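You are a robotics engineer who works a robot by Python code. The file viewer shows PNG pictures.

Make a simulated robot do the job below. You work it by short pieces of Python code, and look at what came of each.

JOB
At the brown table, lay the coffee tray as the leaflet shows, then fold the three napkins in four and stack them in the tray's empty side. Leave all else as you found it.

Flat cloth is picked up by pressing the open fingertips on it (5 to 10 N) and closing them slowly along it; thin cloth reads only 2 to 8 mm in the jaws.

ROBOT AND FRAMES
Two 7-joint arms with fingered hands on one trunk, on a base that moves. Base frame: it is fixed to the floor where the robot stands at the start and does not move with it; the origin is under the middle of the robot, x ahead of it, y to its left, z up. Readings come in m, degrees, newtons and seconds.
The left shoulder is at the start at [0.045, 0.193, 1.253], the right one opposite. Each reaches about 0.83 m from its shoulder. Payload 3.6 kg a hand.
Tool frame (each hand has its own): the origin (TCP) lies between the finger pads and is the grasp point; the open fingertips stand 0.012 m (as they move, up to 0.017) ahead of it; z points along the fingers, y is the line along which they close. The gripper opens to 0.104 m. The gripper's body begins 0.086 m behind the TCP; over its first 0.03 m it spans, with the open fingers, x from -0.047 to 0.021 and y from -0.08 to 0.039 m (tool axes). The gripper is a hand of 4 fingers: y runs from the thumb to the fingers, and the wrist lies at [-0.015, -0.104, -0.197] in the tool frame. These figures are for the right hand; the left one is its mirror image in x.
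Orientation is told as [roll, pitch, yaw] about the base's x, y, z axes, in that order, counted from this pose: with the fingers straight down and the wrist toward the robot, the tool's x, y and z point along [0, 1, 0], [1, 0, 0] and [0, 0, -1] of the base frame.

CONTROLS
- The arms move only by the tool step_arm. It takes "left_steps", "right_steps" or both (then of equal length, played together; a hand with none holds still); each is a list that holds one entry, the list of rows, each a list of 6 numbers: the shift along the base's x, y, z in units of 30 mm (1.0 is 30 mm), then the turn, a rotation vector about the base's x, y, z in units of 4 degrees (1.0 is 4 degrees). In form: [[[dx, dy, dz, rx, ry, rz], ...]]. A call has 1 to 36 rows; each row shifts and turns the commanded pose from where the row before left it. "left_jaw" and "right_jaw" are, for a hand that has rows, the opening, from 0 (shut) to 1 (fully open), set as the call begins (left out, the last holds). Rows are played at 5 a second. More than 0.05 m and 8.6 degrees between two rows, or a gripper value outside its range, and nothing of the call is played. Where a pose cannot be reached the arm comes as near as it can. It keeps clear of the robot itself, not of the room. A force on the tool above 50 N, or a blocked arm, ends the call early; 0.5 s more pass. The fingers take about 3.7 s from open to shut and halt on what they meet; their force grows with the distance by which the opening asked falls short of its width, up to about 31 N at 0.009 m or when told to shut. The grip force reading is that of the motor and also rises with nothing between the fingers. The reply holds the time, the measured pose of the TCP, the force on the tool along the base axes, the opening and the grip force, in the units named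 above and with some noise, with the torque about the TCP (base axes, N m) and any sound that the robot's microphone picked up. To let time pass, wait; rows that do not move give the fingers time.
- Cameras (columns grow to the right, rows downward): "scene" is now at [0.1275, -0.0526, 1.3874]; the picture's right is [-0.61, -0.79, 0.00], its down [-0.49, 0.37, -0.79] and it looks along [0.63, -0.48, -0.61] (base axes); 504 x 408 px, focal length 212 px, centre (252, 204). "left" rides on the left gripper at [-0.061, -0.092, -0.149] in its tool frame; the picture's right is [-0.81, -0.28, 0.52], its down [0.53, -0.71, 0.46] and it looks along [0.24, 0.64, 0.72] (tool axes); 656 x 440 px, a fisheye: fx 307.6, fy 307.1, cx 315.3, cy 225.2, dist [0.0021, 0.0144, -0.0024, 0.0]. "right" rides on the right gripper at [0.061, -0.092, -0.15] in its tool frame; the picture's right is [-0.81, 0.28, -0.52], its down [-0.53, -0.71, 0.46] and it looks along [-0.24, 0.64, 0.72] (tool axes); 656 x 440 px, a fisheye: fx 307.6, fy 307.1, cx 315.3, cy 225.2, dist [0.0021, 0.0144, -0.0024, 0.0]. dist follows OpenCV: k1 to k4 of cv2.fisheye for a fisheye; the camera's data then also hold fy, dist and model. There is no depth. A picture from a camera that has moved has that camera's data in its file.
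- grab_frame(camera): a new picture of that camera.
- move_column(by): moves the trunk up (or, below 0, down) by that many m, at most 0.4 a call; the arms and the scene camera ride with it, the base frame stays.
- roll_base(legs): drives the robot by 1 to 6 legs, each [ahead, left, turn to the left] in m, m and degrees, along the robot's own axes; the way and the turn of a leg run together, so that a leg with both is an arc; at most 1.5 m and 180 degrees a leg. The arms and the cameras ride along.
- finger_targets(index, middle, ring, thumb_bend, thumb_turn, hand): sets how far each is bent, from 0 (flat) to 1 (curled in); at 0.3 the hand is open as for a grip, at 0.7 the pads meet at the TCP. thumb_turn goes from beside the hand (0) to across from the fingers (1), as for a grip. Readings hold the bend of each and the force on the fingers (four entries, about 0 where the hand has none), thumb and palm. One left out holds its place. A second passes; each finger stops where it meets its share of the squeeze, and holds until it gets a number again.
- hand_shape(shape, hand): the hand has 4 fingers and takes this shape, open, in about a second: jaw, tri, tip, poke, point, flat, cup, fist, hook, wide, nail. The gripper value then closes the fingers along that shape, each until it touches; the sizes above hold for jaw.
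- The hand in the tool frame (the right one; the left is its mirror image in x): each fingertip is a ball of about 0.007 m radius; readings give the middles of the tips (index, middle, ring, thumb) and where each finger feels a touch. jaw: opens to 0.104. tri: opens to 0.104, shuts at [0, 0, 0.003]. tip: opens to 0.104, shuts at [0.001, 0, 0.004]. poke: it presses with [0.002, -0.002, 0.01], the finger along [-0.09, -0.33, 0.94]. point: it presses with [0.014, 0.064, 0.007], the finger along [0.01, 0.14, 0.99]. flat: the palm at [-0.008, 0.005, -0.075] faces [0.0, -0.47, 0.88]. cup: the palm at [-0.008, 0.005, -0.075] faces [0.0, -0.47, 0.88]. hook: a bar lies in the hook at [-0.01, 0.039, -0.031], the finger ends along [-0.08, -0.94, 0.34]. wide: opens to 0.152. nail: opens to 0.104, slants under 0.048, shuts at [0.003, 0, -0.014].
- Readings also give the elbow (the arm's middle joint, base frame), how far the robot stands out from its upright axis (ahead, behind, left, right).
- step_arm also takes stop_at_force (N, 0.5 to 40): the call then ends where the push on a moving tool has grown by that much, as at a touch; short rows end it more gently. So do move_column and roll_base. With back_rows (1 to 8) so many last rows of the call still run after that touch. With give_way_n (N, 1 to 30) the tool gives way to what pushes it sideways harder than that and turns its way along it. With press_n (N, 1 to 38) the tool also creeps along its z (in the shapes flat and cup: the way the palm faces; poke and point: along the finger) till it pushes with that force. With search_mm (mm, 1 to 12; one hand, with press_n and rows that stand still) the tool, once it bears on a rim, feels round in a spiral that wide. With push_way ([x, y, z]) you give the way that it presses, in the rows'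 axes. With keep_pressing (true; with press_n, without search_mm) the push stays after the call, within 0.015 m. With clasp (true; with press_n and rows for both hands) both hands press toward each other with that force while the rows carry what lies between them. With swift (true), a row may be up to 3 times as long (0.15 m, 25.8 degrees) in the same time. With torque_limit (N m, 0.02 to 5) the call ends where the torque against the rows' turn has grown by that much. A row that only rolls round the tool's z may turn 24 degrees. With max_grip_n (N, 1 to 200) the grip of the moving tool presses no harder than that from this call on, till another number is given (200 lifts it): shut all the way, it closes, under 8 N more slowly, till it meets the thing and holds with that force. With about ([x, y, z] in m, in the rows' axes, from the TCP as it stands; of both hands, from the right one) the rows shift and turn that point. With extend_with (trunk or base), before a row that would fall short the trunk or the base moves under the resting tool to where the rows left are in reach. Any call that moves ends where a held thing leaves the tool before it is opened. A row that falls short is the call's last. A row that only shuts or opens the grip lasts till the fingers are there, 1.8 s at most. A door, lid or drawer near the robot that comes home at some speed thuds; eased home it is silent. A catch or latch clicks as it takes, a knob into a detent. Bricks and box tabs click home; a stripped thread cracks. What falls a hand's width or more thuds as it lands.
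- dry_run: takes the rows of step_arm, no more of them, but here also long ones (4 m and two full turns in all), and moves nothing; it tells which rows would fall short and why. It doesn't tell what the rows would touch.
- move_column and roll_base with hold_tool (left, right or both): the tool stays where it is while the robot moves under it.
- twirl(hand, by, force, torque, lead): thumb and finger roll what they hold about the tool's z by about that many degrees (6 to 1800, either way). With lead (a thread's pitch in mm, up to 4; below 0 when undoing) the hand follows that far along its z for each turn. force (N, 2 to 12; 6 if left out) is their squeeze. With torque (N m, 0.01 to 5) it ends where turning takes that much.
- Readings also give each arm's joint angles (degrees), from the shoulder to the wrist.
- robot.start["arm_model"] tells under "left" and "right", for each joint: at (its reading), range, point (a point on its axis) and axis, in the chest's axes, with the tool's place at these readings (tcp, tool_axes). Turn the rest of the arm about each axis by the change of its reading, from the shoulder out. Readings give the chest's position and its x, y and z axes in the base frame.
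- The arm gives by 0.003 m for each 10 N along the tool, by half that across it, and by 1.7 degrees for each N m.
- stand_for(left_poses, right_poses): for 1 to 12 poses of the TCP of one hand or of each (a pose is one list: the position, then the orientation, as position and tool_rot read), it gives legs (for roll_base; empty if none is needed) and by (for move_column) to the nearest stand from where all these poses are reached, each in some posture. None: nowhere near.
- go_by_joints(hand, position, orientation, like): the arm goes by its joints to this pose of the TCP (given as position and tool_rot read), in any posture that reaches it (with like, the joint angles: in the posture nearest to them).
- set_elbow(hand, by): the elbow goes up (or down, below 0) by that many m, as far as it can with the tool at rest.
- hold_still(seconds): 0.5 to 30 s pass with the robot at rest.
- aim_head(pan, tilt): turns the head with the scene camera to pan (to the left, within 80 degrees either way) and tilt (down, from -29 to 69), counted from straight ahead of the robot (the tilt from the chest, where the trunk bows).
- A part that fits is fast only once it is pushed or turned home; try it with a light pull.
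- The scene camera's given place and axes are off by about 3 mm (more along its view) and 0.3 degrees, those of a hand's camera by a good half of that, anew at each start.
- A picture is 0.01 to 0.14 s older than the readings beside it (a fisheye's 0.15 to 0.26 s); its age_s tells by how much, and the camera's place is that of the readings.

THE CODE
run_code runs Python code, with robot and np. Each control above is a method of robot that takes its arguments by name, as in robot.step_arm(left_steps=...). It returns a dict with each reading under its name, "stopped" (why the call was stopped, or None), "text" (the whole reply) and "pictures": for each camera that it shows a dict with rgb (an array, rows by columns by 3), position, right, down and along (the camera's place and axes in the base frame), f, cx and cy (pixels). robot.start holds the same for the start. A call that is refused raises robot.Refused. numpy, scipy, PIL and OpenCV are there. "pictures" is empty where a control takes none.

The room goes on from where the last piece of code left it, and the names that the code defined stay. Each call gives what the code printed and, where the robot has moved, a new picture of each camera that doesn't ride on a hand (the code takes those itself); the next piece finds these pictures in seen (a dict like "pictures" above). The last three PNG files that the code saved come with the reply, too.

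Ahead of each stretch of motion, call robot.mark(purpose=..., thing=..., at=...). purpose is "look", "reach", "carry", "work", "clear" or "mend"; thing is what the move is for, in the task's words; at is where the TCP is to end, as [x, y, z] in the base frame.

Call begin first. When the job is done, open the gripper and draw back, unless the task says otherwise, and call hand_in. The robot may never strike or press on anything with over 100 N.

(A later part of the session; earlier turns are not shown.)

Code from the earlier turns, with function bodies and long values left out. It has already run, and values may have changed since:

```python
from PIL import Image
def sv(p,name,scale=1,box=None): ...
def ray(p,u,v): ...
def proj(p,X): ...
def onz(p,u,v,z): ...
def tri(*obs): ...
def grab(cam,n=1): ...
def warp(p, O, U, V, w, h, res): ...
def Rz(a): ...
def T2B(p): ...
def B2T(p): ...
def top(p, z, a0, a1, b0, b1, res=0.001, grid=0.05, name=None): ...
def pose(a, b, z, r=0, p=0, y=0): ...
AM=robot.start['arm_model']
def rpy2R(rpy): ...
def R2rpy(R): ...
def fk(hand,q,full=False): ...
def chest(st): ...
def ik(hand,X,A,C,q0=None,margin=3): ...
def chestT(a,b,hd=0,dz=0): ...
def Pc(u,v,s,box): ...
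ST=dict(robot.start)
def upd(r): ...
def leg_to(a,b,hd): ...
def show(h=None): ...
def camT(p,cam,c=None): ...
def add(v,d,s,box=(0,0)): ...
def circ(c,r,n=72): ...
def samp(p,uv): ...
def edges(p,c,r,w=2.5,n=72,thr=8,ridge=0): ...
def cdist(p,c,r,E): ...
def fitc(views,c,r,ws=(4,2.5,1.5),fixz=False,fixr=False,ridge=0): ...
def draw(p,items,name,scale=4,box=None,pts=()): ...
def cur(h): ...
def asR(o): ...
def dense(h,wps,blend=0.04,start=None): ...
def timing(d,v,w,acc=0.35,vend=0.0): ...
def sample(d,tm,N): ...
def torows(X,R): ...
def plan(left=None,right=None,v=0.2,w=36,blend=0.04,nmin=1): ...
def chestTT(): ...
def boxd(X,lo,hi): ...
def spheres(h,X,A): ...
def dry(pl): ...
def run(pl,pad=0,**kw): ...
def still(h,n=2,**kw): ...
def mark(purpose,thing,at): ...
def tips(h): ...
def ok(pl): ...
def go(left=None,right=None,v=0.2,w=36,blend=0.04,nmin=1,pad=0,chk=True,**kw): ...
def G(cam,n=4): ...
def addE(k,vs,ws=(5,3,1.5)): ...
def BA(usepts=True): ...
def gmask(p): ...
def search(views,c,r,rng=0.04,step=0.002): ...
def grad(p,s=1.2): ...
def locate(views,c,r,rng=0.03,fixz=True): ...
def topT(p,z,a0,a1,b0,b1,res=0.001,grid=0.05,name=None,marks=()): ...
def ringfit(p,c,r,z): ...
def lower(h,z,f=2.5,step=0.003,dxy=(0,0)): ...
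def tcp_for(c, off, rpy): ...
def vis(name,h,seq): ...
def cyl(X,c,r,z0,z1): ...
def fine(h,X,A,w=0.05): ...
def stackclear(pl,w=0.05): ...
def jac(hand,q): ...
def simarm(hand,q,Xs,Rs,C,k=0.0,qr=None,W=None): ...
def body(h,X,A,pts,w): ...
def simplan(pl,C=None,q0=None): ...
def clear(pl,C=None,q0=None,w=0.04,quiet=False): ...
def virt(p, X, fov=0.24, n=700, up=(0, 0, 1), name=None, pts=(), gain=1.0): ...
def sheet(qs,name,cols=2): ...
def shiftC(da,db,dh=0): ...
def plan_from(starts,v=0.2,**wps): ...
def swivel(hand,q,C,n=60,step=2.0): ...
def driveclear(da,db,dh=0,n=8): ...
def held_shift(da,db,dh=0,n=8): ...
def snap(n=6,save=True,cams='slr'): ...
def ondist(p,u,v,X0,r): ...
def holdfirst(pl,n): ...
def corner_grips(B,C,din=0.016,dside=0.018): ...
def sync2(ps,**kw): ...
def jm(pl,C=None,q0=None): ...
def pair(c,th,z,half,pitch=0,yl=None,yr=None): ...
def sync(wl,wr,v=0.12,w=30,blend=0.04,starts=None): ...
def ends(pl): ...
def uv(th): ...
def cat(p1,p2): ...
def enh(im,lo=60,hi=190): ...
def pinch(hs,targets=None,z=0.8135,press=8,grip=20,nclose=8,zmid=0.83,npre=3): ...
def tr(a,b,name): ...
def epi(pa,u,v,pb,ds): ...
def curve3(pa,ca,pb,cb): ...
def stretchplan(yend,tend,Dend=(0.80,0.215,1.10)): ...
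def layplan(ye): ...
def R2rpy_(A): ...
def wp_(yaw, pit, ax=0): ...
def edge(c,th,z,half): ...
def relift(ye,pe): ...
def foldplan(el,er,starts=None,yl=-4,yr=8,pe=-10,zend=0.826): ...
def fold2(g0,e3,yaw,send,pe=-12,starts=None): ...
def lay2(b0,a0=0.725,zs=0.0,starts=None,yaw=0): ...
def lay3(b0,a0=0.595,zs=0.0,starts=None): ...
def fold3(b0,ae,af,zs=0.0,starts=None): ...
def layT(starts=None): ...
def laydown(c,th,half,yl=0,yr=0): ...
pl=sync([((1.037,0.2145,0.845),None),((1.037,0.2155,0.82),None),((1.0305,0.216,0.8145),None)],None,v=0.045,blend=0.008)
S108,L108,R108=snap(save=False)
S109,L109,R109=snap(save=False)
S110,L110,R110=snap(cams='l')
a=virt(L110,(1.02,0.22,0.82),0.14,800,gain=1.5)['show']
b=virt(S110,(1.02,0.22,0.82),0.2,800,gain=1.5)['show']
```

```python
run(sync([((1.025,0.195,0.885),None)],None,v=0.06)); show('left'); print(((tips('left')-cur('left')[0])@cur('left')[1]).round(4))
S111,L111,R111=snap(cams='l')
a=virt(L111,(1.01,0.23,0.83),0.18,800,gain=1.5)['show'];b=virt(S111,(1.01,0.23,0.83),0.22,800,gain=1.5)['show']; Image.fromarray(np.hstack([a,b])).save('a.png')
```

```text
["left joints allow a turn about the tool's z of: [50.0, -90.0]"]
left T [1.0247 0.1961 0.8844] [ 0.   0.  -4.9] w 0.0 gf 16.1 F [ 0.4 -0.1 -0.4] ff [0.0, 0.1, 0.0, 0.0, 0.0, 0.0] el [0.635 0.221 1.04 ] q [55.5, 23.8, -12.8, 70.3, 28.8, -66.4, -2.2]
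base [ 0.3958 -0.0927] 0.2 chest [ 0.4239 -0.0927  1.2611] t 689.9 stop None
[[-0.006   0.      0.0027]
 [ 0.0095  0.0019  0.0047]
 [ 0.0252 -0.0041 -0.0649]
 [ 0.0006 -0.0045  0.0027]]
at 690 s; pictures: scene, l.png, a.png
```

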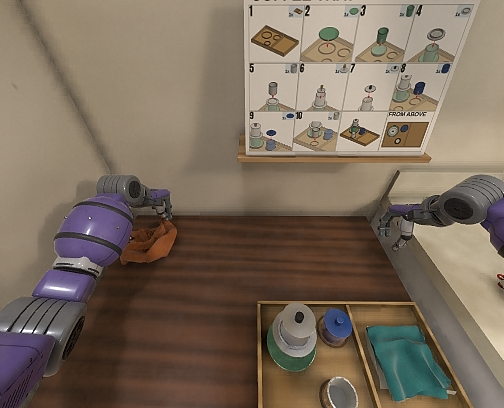

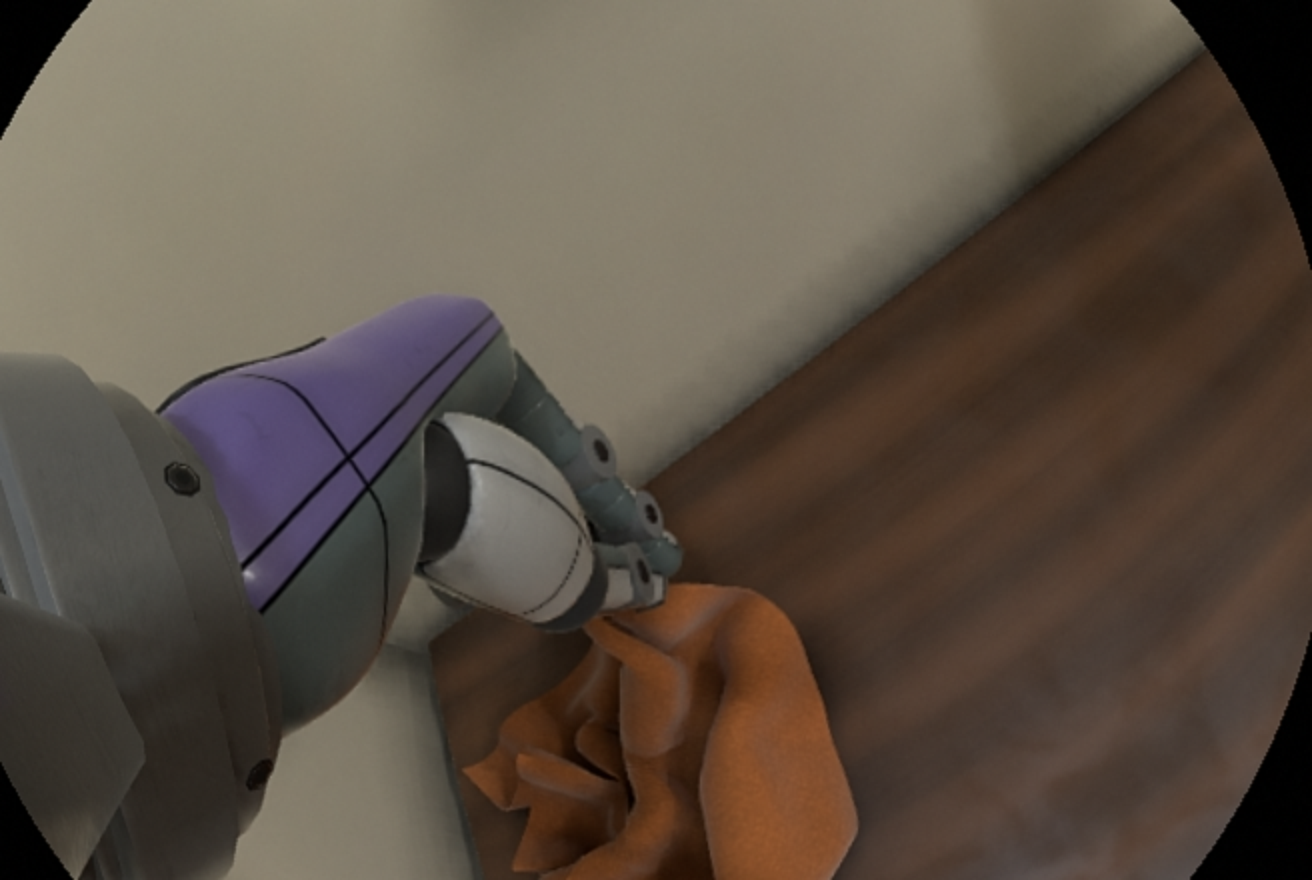

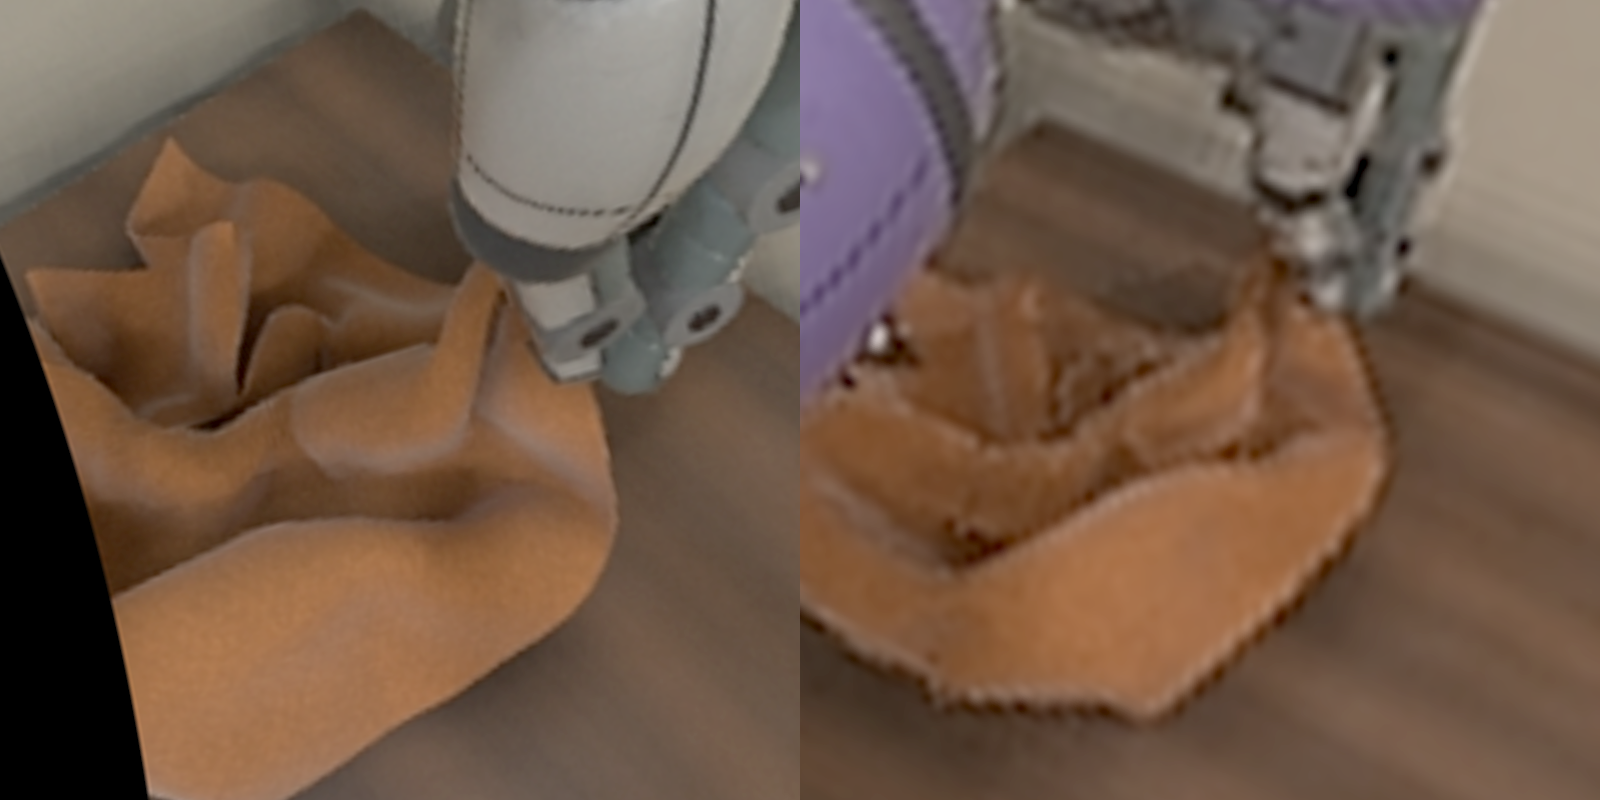

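```python
driveclear(-0.137,-0.005)
mark('carry','orange napkin',(0.79,0.15,1.16))
upd(robot.roll_base(legs=[leg_to(0.258,-0.098,0)])); show(None)
S112,L112,R112=snap(cams='sl')
pl=sync([((0.875,0.18,0.97),(0,-12,-4)),((0.84,0.165,1.06),(0,-28,-2)),((0.805,0.153,1.13),(0,-40,0)),((0.79,0.15,1.16),(0,-45,0))],
        [((0.73,-0.42,1.03),(-8,0,12)),((0.66,-0.24,1.085),(-30,0,45)),((0.635,-0.06,1.03),(-52,0,80)),((0.64,0.04,0.95),(-66,0,98))],v=0.13,w=32)
print(clear(pl)[:2],ok(pl))
```

```text
{('left', 'wall'): (0.042, np.float64(0.0), 'fing'), ('right', 'shelf'): (0.051, np.float64(0.0), 'hand')}
left T [0.8917 0.1876 0.884 ] [-0.1  0.  -5.1] w 0.0 gf 16.3 F [ 0.4 -0.  -0.3] ff [0.0, 0.0, 0.1, 0.0, 0.0, 0.0] el [0.503 0.214 1.04 ] q [55.5, 23.7, -12.8, 70.3, 28.7, -66.4, -2.1]
right T [ 0.7646 -0.4599  0.9344] [ 0.1  7.7 -0.2] w 0.0368 gf 0.2 F [ 0.4  0.1 -0.2] ff [0.0, 0.1, 0.0, 0.0, 0.0, 0.1] el [ 0.416 -0.573  1.172] q [63.9, 69.1, -53.5, 99.0, 60.3, -59.8, 30.1]
base [ 0.2613 -0.0961] -0.1 chest [ 0.2902 -0.0984  1.261 ] t 691.8 stop None
left 26 rows; near: {} jmargin 8 (j4 row 26) end el [0.42 0.24 1.  ] q [ 35.  27.   4. 136.  15. -69.  18.]
right 26 rows; near: {} jmargin -7 (j4 row 15) end el [ 0.55 -0.37  1.07] q [  72.   20. -103.  123.  -21.  -62.    5.]
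right hand would fall short: row 11, 12, 13, 14, 15, 16, 17, 18, 19, 20 (row 11: joint 4 at its end (1 is at the shoulder); short by 0.006 m and 1.0 degrees; another posture of the arm reaches the last pose; with extend_with the robot looks for a place from which the rows are in reach)
left fingertips at the last pose, as now bent (base frame): [[0.789, -0.157, 1.159], [0.797, -0.142, 1.159], [0.753, -0.109, 1.204], [0.788, -0.148, 1.155]]
right fingertips at the last pose, as now bent (base frame): [[0.615, -0.172, 0.941], [0.622, -0.174, 0.957], [0.568, -0.194, 0.996], [0.606, -0.224, 0.949]]
(0.06, np.float64(0.09579356951340968)) False
at 692 s; pictures: scene, s.png, l.png
```

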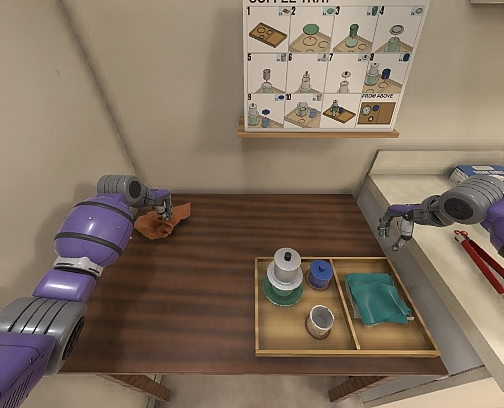

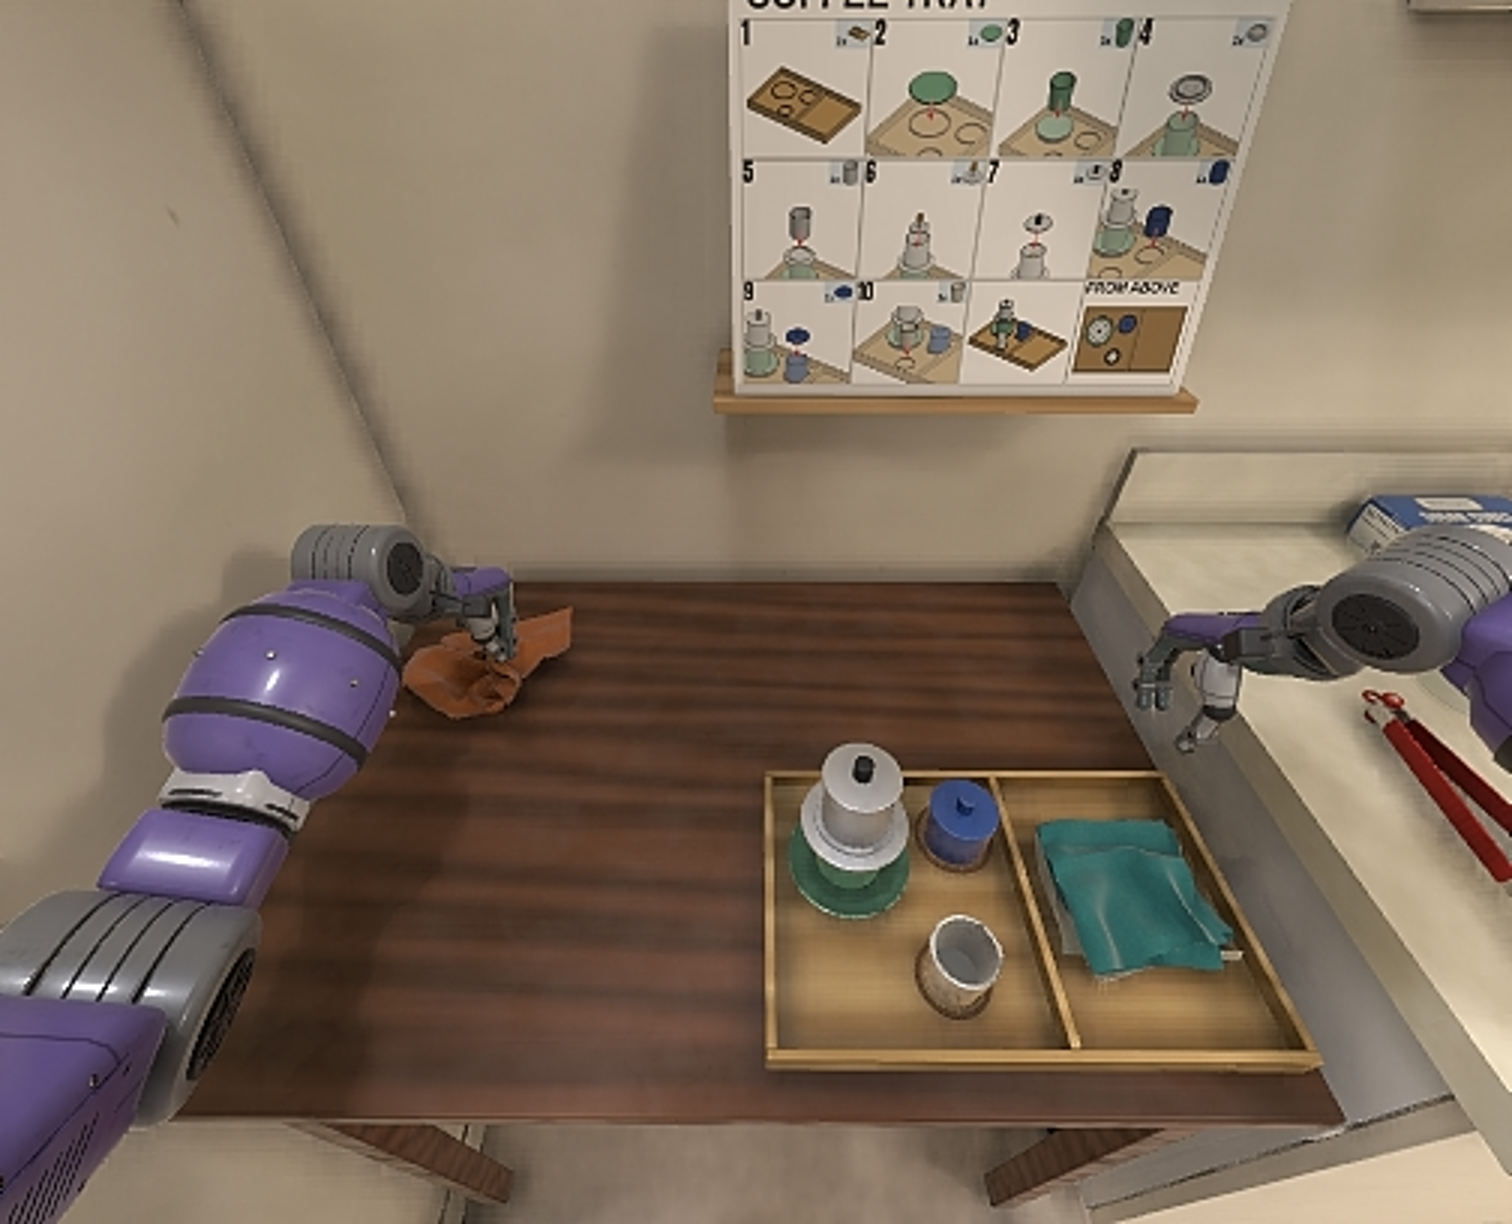

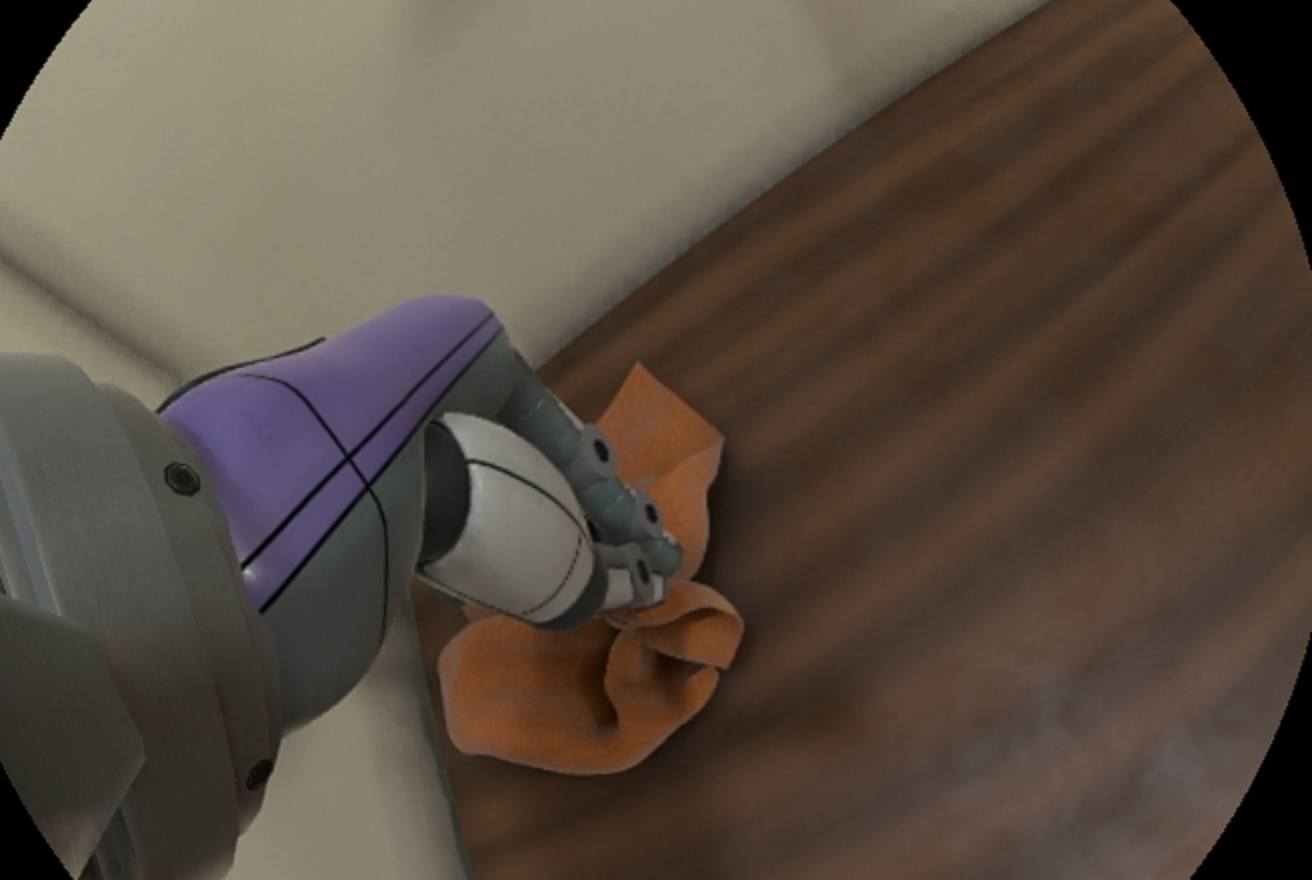

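```python
pl=sync([((0.885,0.19,0.97),(0,-12,-4)),((0.85,0.175,1.06),(0,-28,-2)),((0.81,0.157,1.13),(0,-40,0)),((0.79,0.15,1.16),(0,-45,0))],
        [((0.785,-0.40,1.02),(-8,0,12)),((0.775,-0.23,1.06),(-28,0,42)),((0.70,-0.05,1.01),(-52,0,78)),((0.66,0.03,0.945),(-66,0,95))],v=0.13,w=32)
w_,ap,q=clear(pl); g=ok(pl); print(w_,ap,g)
if g and w_>0.025:
    run(pl,pad=5,right_jaw=0.3); show(None)
    S113,L113,R113=snap()
```

```text
left 25 rows; near: {} jmargin 8 (j4 row 25) end el [0.42 0.23 1.  ] q [ 36.  26.   4. 136.  15. -69.  17.]
right 25 rows; near: {} jmargin 12 (j4 row 18) end el [ 0.54 -0.37  1.06] q [ 69.  21. -99. 121. -22. -60.   3.]
0.056 0.10659753376985362 True
['left_mean force: [0.38, 0.06, -0.47]', 'right_mean force: [0.46, -0.22, -0.33]', "left joints allow a turn about the tool's z of: [270.0, -60.0]", "right joints allow a turn about the tool's z of: [130.0, -150.0]"]
left T [0.7887 0.1498 1.16  ] [  0.1 -45.2   0.2] w 0.0 gf 16.1 F [ 0.2  0.3 -0.6] ff [0.1, 0.1, 0.1, 0.0, 0.0, 0.0] el [0.414 0.235 0.995] q [35.4, 26.3, 3.6, 136.4, 14.7, -69.3, 17.5]
right T [0.6584 0.0298 0.946 ] [-66.2   0.   95.1] w 0.0307 gf 0.1 F [ 0.6 -0.1 -0.2] ff [0.1, 0.0, 0.0, 0.0, 0.1, 0.0] el [ 0.538 -0.375  1.058] q [69.3, 21.0, -99.3, 120.7, -21.8, -60.4, 3.4]
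base [ 0.261  -0.0961] -0.1 chest [ 0.2892 -0.0985  1.2609] t 697.9 stop None
at 699 s; pictures: scene, s.png, l.png, r.png
```

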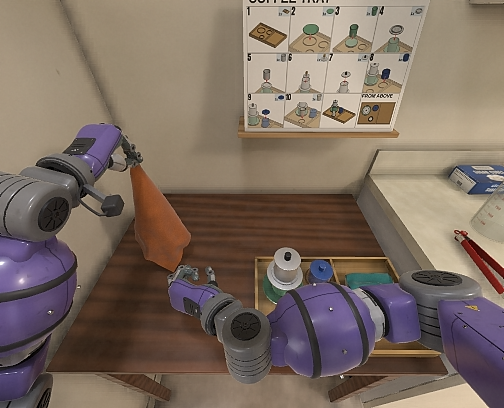

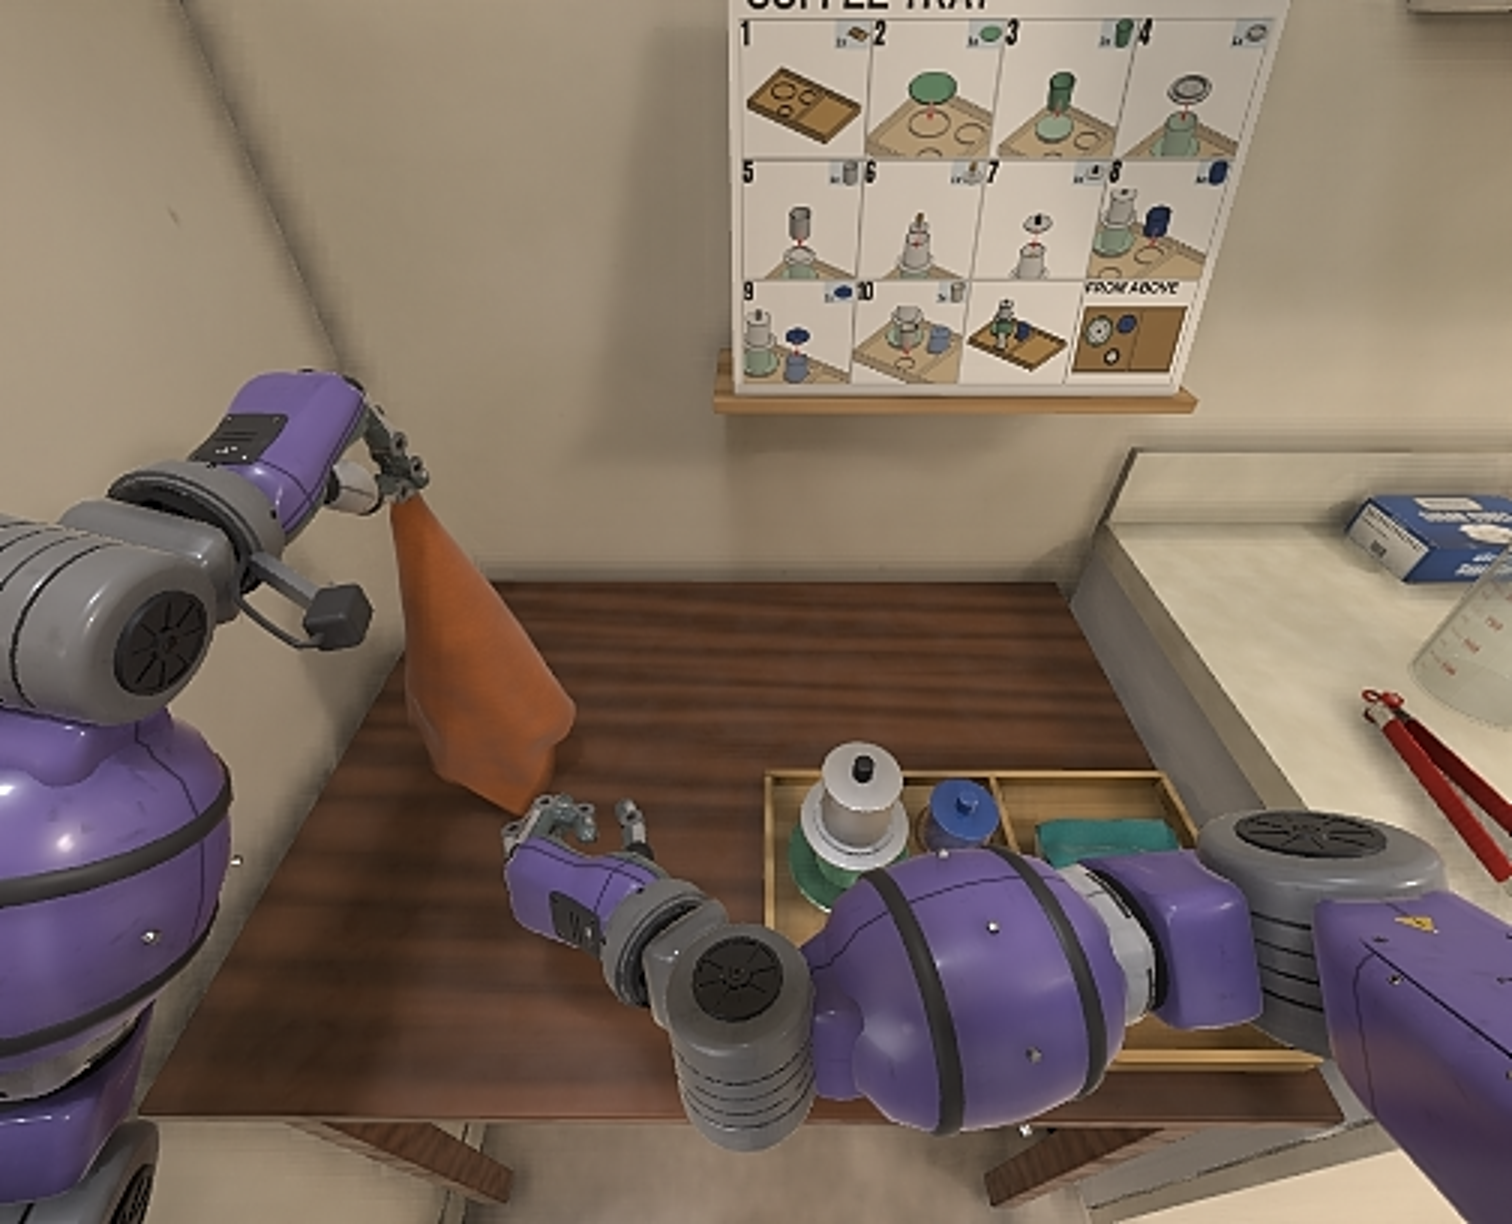

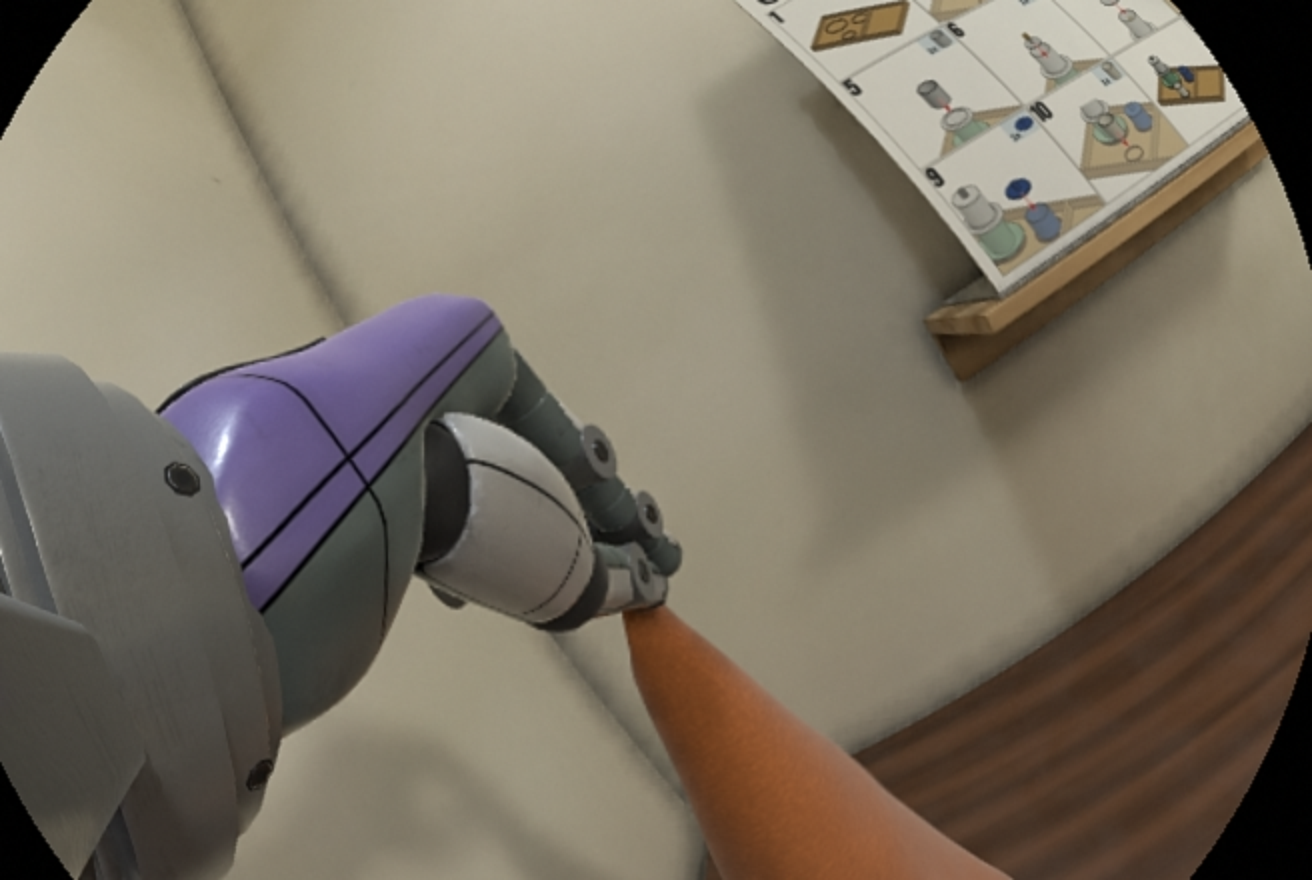

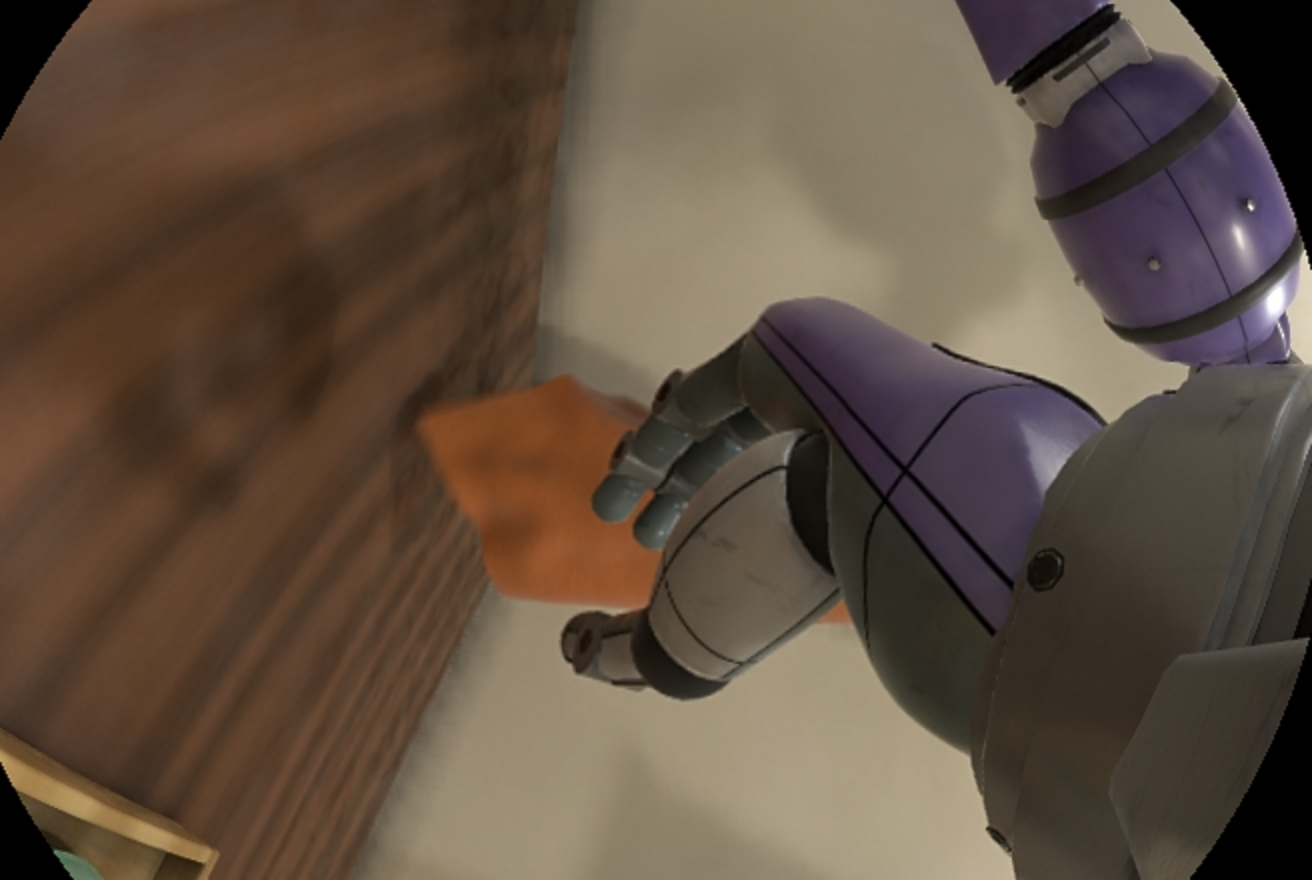

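```python
upd(robot.hold_still(seconds=8))
S114,L114,R114=snap(save=False)
X=(0.79,0.15,0.96)
vS=virt(S114,X,0.42,900,gain=1.4); vR=virt(R114,X,0.42,900,gain=1.4); vL=virt(L114,X,0.42,900,gain=1.4)
Image.fromarray(np.hstack([vS['show'],vR['show']])).save('a.png'); Image.fromarray(vL['show']).save('b.png')
```

```text
at 709 s; pictures: scene, a.png, b.png
```

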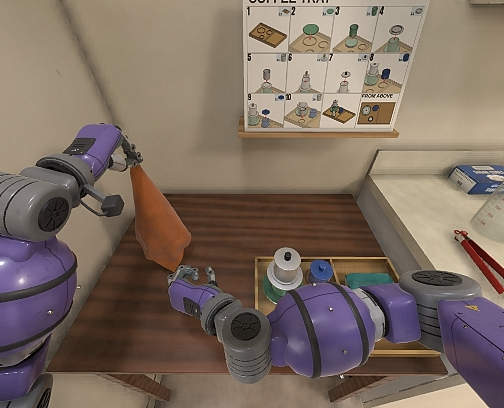

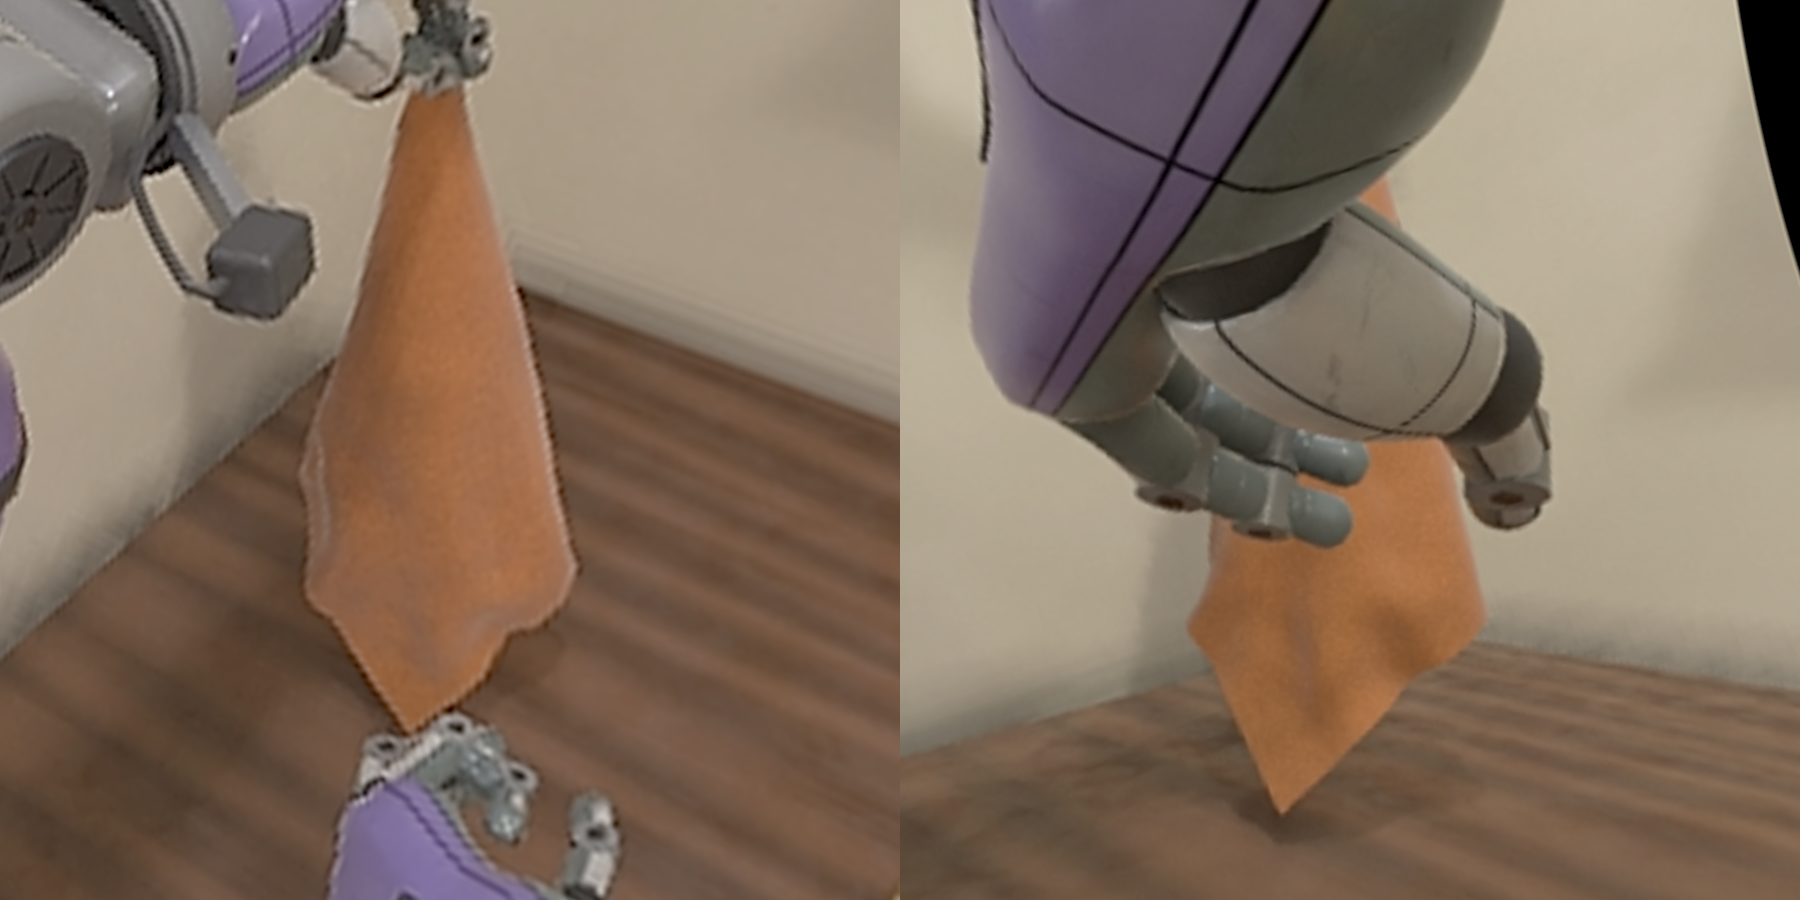

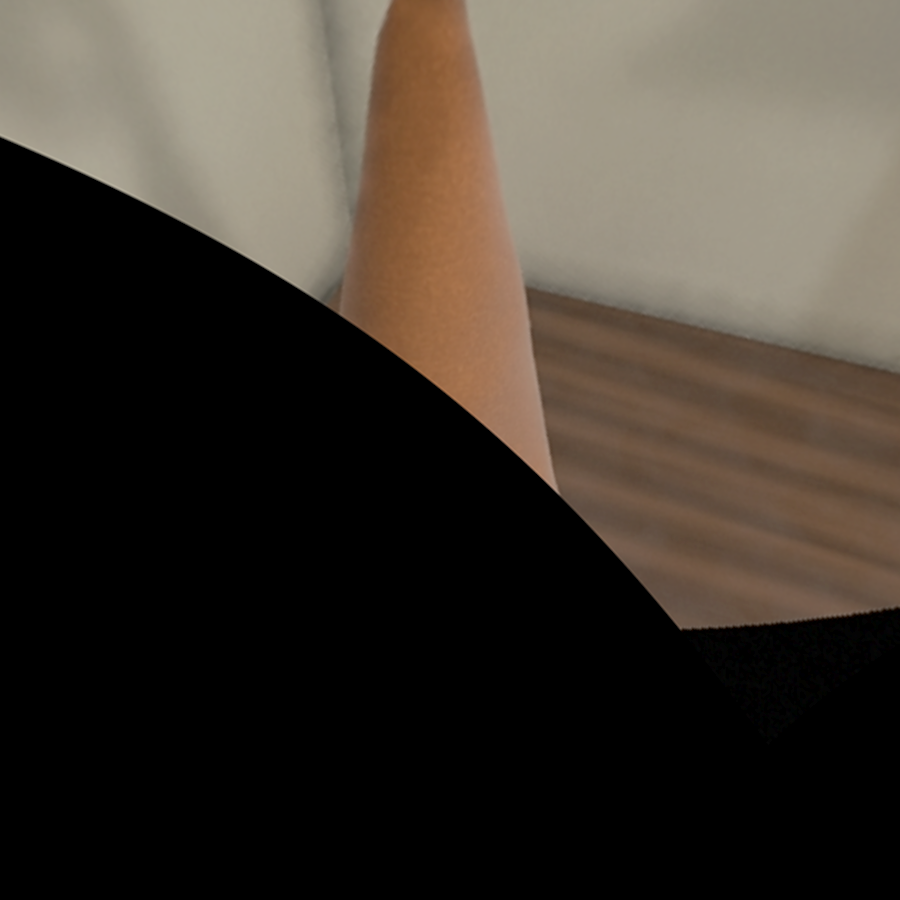

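```python
print('D',tri((vS,410,733),(vR,383,815)))
print('left kink',tri((vS,306,590),(vR,289,628)))
print('right',tri((vS,577,570),(vR,588,612)))
print('right hem'); curve3(vS,[(450,708),(490,675),(508,636),(540,627),(568,600)],vR,[(383,815),(440,758),(505,682),(545,658),(575,635),(588,612)])
print('left hem'); curve3(vS,[(380,690),(350,645),(328,613)],vR,[(383,815),(345,735),(310,660),(289,628)])
print(np.array(AM['left']['range']))
```

```text
D (array([0.732 , 0.1374, 0.815 ]), [0.0003, 0.0003])
left kink (array([0.7384, 0.2023, 0.879 ]), [0.0, 0.0])
right (array([0.8157, 0.0918, 0.8877]), [0.0003, 0.0003])
right hem
(450, 708) [436. 762.] [0.743  0.1198 0.8365] [0.0001, 0.0001]
(490, 675) [486. 704.] [0.7563 0.1051 0.8588] [0.0001, 0.0001]
(508, 636) [511. 678.] [0.7786 0.1083 0.8636] [0.0001, 0.0001]
(540, 627) [548. 656.] [0.7844 0.0939 0.874 ] [0.0, 0.0]
(568, 600) [580. 626.] [0.7986 0.0869 0.8846] [0.0, 0.0]
left hem
(380, 690) [354. 754.] [0.7351 0.1571 0.8334] [0.0, 0.0]
(350, 645) [327. 696.] [0.7383 0.1769 0.8527] [0.0, 0.0]
(328, 613) [309. 658.] [0.7401 0.1909 0.8669] [0.0, 0.0]
[[ -66.  170.]
 [ -23.  147.]
 [-147.  147.]
 [   2.  144.]
 [-164.  164.]
 [-115.  115.]
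 [-172.  172.]]
at 709 s; pictures: none, as the robot has not moved
```

```python
print(ST['trunk travel left (down, up)'])
for tcp,pit,psi in [((0.72,0.09,1.16),-30,-85),((0.75,0.09,1.16),-30,-85),((0.72,0.10,1.16),-20,-90),((0.75,0.07,1.16),-40,-90),((0.74,0.12,1.16),-15,-100),((0.74,0.12,1.16),-10,-120)]:
    pl=sync([(((0.79+tcp[0])/2+0.01,(0.15+tcp[1])/2-0.01,1.165),(0,(pit-45)/2,psi/2)),(tcp,(0,pit,psi))],None,v=0.1,w=30)
    print(tcp,pit,psi); w_,ap,q=clear(pl); print(w_,ap)
print(onz(vS,302,470,0.91),onz(vS,302,470,0.92),onz(vS,316,430,0.92))
```

```text
[-0.48, 0.056]
(0.72, 0.09, 1.16) -30 -85
left 16 rows; near: {'lwall': (-0.002, 9, 'fore')} jmargin 8 (j4 row 0) end el [0.49 0.3  1.11] q [ 62.  43.  -8.  94. 112. -93. -47.]
-0.002 0.12801561503664577
(0.75, 0.09, 1.16) -30 -85
left 16 rows; near: {'lwall': (0.003, 9, 'fore')} jmargin 8 (j4 row 0) end el [0.51 0.29 1.12] q [ 68.  40. -11.  86. 110. -95. -50.]
0.003 0.12801561503664577
(0.72, 0.1, 1.16) -20 -90
left 18 rows; near: {'lwall': (-0.001, 11, 'fore')} jmargin 8 (j4 row 0) end el [0.51 0.3  1.13] q [  71.   42.  -14.   91.  109. -102.  -47.]
-0.001 0.12801561503664577
(0.75, 0.07, 1.16) -40 -90
left 17 rows; near: {'lwall': (0.004, 8, 'fore')} jmargin 8 (j4 row 0) end el [0.51 0.28 1.1 ] q [ 66.  37. -11.  82. 117. -94. -56.]
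0.004 0.12801561503664577
(0.74, 0.12, 1.16) -15 -100
left 19 rows; near: {'lwall': (-0.002, 9, 'fore')} jmargin 1 (j6 row 19) end el [0.54 0.28 1.16] q [  81.   38.  -20.   76.  107. -114.  -59.]
-0.002 0.12801561503664577
(0.74, 0.12, 1.16) -10 -120
left 23 rows; near: {'lwall': (-0.004, 9, 'fore')} jmargin -12 (j6 row 23) end el [0.57 0.25 1.19] q [  90.   32.  -28.   65.  105. -127.  -75.]
-0.004 0.12801561503664577
[0.7819 0.2351 0.91  ] [0.7739 0.228  0.92  ] [0.8019 0.2402 0.92  ]
at 709 s; pictures: none, as the robot has not moved
```

```python
def rpy_of(yaw,roll,pit=0): return (roll,pit,yaw)
for tcp,pit,psi in [((0.80,0.05,1.16),-30,-85),((0.82,0.05,1.16),-30,-90),((0.80,0.06,1.16),-40,-90),((0.82,0.04,1.16),-35,-100),((0.80,0.03,1.16),-35,-100)]:
    t=np.array(tcp); Brel=Rz(np.radians(psi))@np.array([0.10,0.02,0]); B=t+Brel+[0,0,-0.235]; fd=45+psi; yawR=fd+90
    pre=B+0.06*np.array([np.cos(np.radians(fd)),np.sin(np.radians(fd)),0.2])
    wl=[((0.815,0.135,1.165),(0,-42,-12)),((0.83,0.095,1.165),(0,-38,psi*0.42)),((t[0]+0.01,t[1]+0.015,1.163),(0,pit,psi*0.78)),(tcp,(0,pit,psi))]
    wr=[((0.69,-0.02,1.0),(-45,0,82)),((0.77,-0.09,1.02),(-15,0,62)),((pre[0],pre[1]-0.01,0.99),(8,0,yawR+4)),(pre,(20,0,yawR))]
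    pl=sync(wl,wr,v=0.1,w=30)
    print('---',tcp,pit,psi,B.round(3),yawR); w_,ap,q=clear(pl); print(w_,ap)
    p2=sync([(tcp,None)],[(B,None)],starts=ends(pl),v=0.06); print(clear(p2,q0=q,quiet=True)[:2])
```

```text
--- (0.8, 0.05, 1.16) -30 -85 [ 0.829 -0.048  0.925] 50
left 21 rows; near: {'lwall': (0.033, 13, 'fore')} jmargin 8 (j4 row 0) end el [0.55 0.25 1.13] q [ 76.  31. -16.  75. 103. -95. -53.]
right 21 rows; near: {'shelf': (0.026, 21, 'hand')} jmargin 17 (j4 row 4) end el [ 0.6  -0.32  1.14] q [ 85.  10. -57.  41.  88. -64. -27.]
0.026 0.12157033327609748
(0.026, np.float64(0.12767129736485988))
--- (0.82, 0.05, 1.16) -30 -90 [ 0.84  -0.05   0.925] 45
left 21 rows; near: {'lwall': (0.033, 10, 'fore')} jmargin 8 (j4 row 0) end el [0.57 0.23 1.16] q [  83.   27.  -19.   61.  103. -100.  -62.]
right 21 rows; near: {'shelf': (0.03, 21, 'hand')} jmargin 17 (j4 row 4) end el [ 0.6  -0.33  1.14] q [ 84.  11. -57.  44.  85. -61. -21.]
0.03 0.12212883593241111
(0.03, np.float64(0.12767129736485988))
--- (0.8, 0.06, 1.16) -40 -90 [ 0.82  -0.04   0.925] 45
left 21 rows; near: {'lwall': (0.033, 12, 'fore')} jmargin 8 (j4 row 0) end el [0.55 0.24 1.13] q [ 75.  29. -12.  66. 110. -98. -62.]
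right 21 rows; near: {} jmargin 17 (j4 row 4) end el [ 0.59 -0.35  1.12] q [ 81.  15. -58.  55.  82. -60. -14.]
0.033 0.12158462219835026
(0.048, np.float64(0.13148841564122554))
--- (0.82, 0.04, 1.16) -35 -100 [ 0.822 -0.062  0.925] 35
left 22 rows; near: {'lwall': (0.03, 10, 'fore')} jmargin 7 (j6 row 22) end el [0.59 0.2  1.18] q [  89.   22.  -20.   44.  106. -108.  -73.]
right 22 rows; near: {} jmargin 17 (j4 row 4) end el [ 0.57 -0.39  1.11] q [ 77.  23. -58.  68.  74. -57.   3.]
0.03 0.12161942197340853
(0.076, np.float64(0.12951963851133896))
--- (0.8, 0.03, 1.16) -35 -100 [ 0.802 -0.072  0.925] 35
left 22 rows; near: {'lwall': (0.03, 10, 'fore')} jmargin 8 (j4 row 0) end el [0.58 0.21 1.16] q [  84.   24.  -19.   56.  108. -106.  -67.]
right 22 rows; near: {} jmargin 17 (j4 row 4) end el [ 0.56 -0.41  1.11] q [ 75.  27. -58.  76.  74. -57.   6.]
0.03 0.12161942197340853
(0.064, np.float64(0.12951963851133894))
at 709 s; pictures: none, as the robot has not moved
```

```python
tcp=(0.80,0.06,1.16); psi=-90
wl=[((0.815,0.13,1.165),(0,-43,-12)),((0.83,0.092,1.165),(0,-41,-38)),((0.812,0.072,1.163),(0,-40,-70)),(tcp,(0,-40,psi))]
wr=[((0.69,-0.02,1.0),(-45,0,82)),((0.77,-0.09,1.02),(-15,0,62)),((0.835,-0.115,1.0),(6,0,50)),((0.85,-0.11,0.96),(16,0,46))]
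pl=sync(wl,wr,v=0.09,w=24); w_,ap,q=clear(pl); g=ok(pl); print(w_,ap,g)
if g and w_>0.025:
    mark('reach','orange napkin',(0.82,-0.04,0.925))
    run(pl); upd(robot.hold_still(seconds=6)); show(None)
    S115,L115,R115=snap(cams='r')
    X=(0.80,0.04,0.96)
    vS=virt(S115,X,0.42,900,gain=1.4); vR=virt(R115,X,0.42,900,gain=1.4); vL=virt(L115,X,0.42,900,gain=1.4)
    Image.fromarray(np.hstack([vS['show'],vR['show']])).save('a.png'); Image.fromarray(vL['show']).save('b.png')
```

```text
left 26 rows; near: {'lwall': (0.032, 15, 'fore')} jmargin 8 (j4 row 0) end el [0.55 0.24 1.13] q [ 75.  30. -13.  66. 111. -98. -62.]
right 26 rows; near: {} jmargin 17 (j4 row 5) end el [ 0.58 -0.38  1.13] q [ 81.  22. -59.  67.  80. -62.  -8.]
0.032 0.11627978969105532 True
["left joints allow a turn about the tool's z of: [30.0, -230.0]", "right joints allow a turn about the tool's z of: [120.0, -40.0]"]
left T [0.8002 0.0594 1.1599] [  0.  -39.7 -90. ] w 0.0 gf 16.0 F [ 0.   0.  -0.2] ff [0.1, 0.1, 0.0, 0.0, 0.0, 0.0] el [0.552 0.241 1.126] q [75.4, 29.0, -12.4, 65.5, 109.7, -98.4, -61.7]
right T [ 0.8501 -0.1096  0.9593] [16.2  0.  46.2] w 0.0307 gf 0.1 F [0.5 0.1 0.3] ff [0.0, 0.0, 0.1, 0.0, 0.0, 0.0] el [ 0.58  -0.382  1.128] q [81.0, 21.6, -58.8, 66.4, 79.9, -62.3, -9.0]
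base [ 0.261  -0.0961] -0.1 chest [ 0.289  -0.0984  1.2612] t 720.0 stop None
at 721 s; pictures: scene, r.png, a.png, b.png
```

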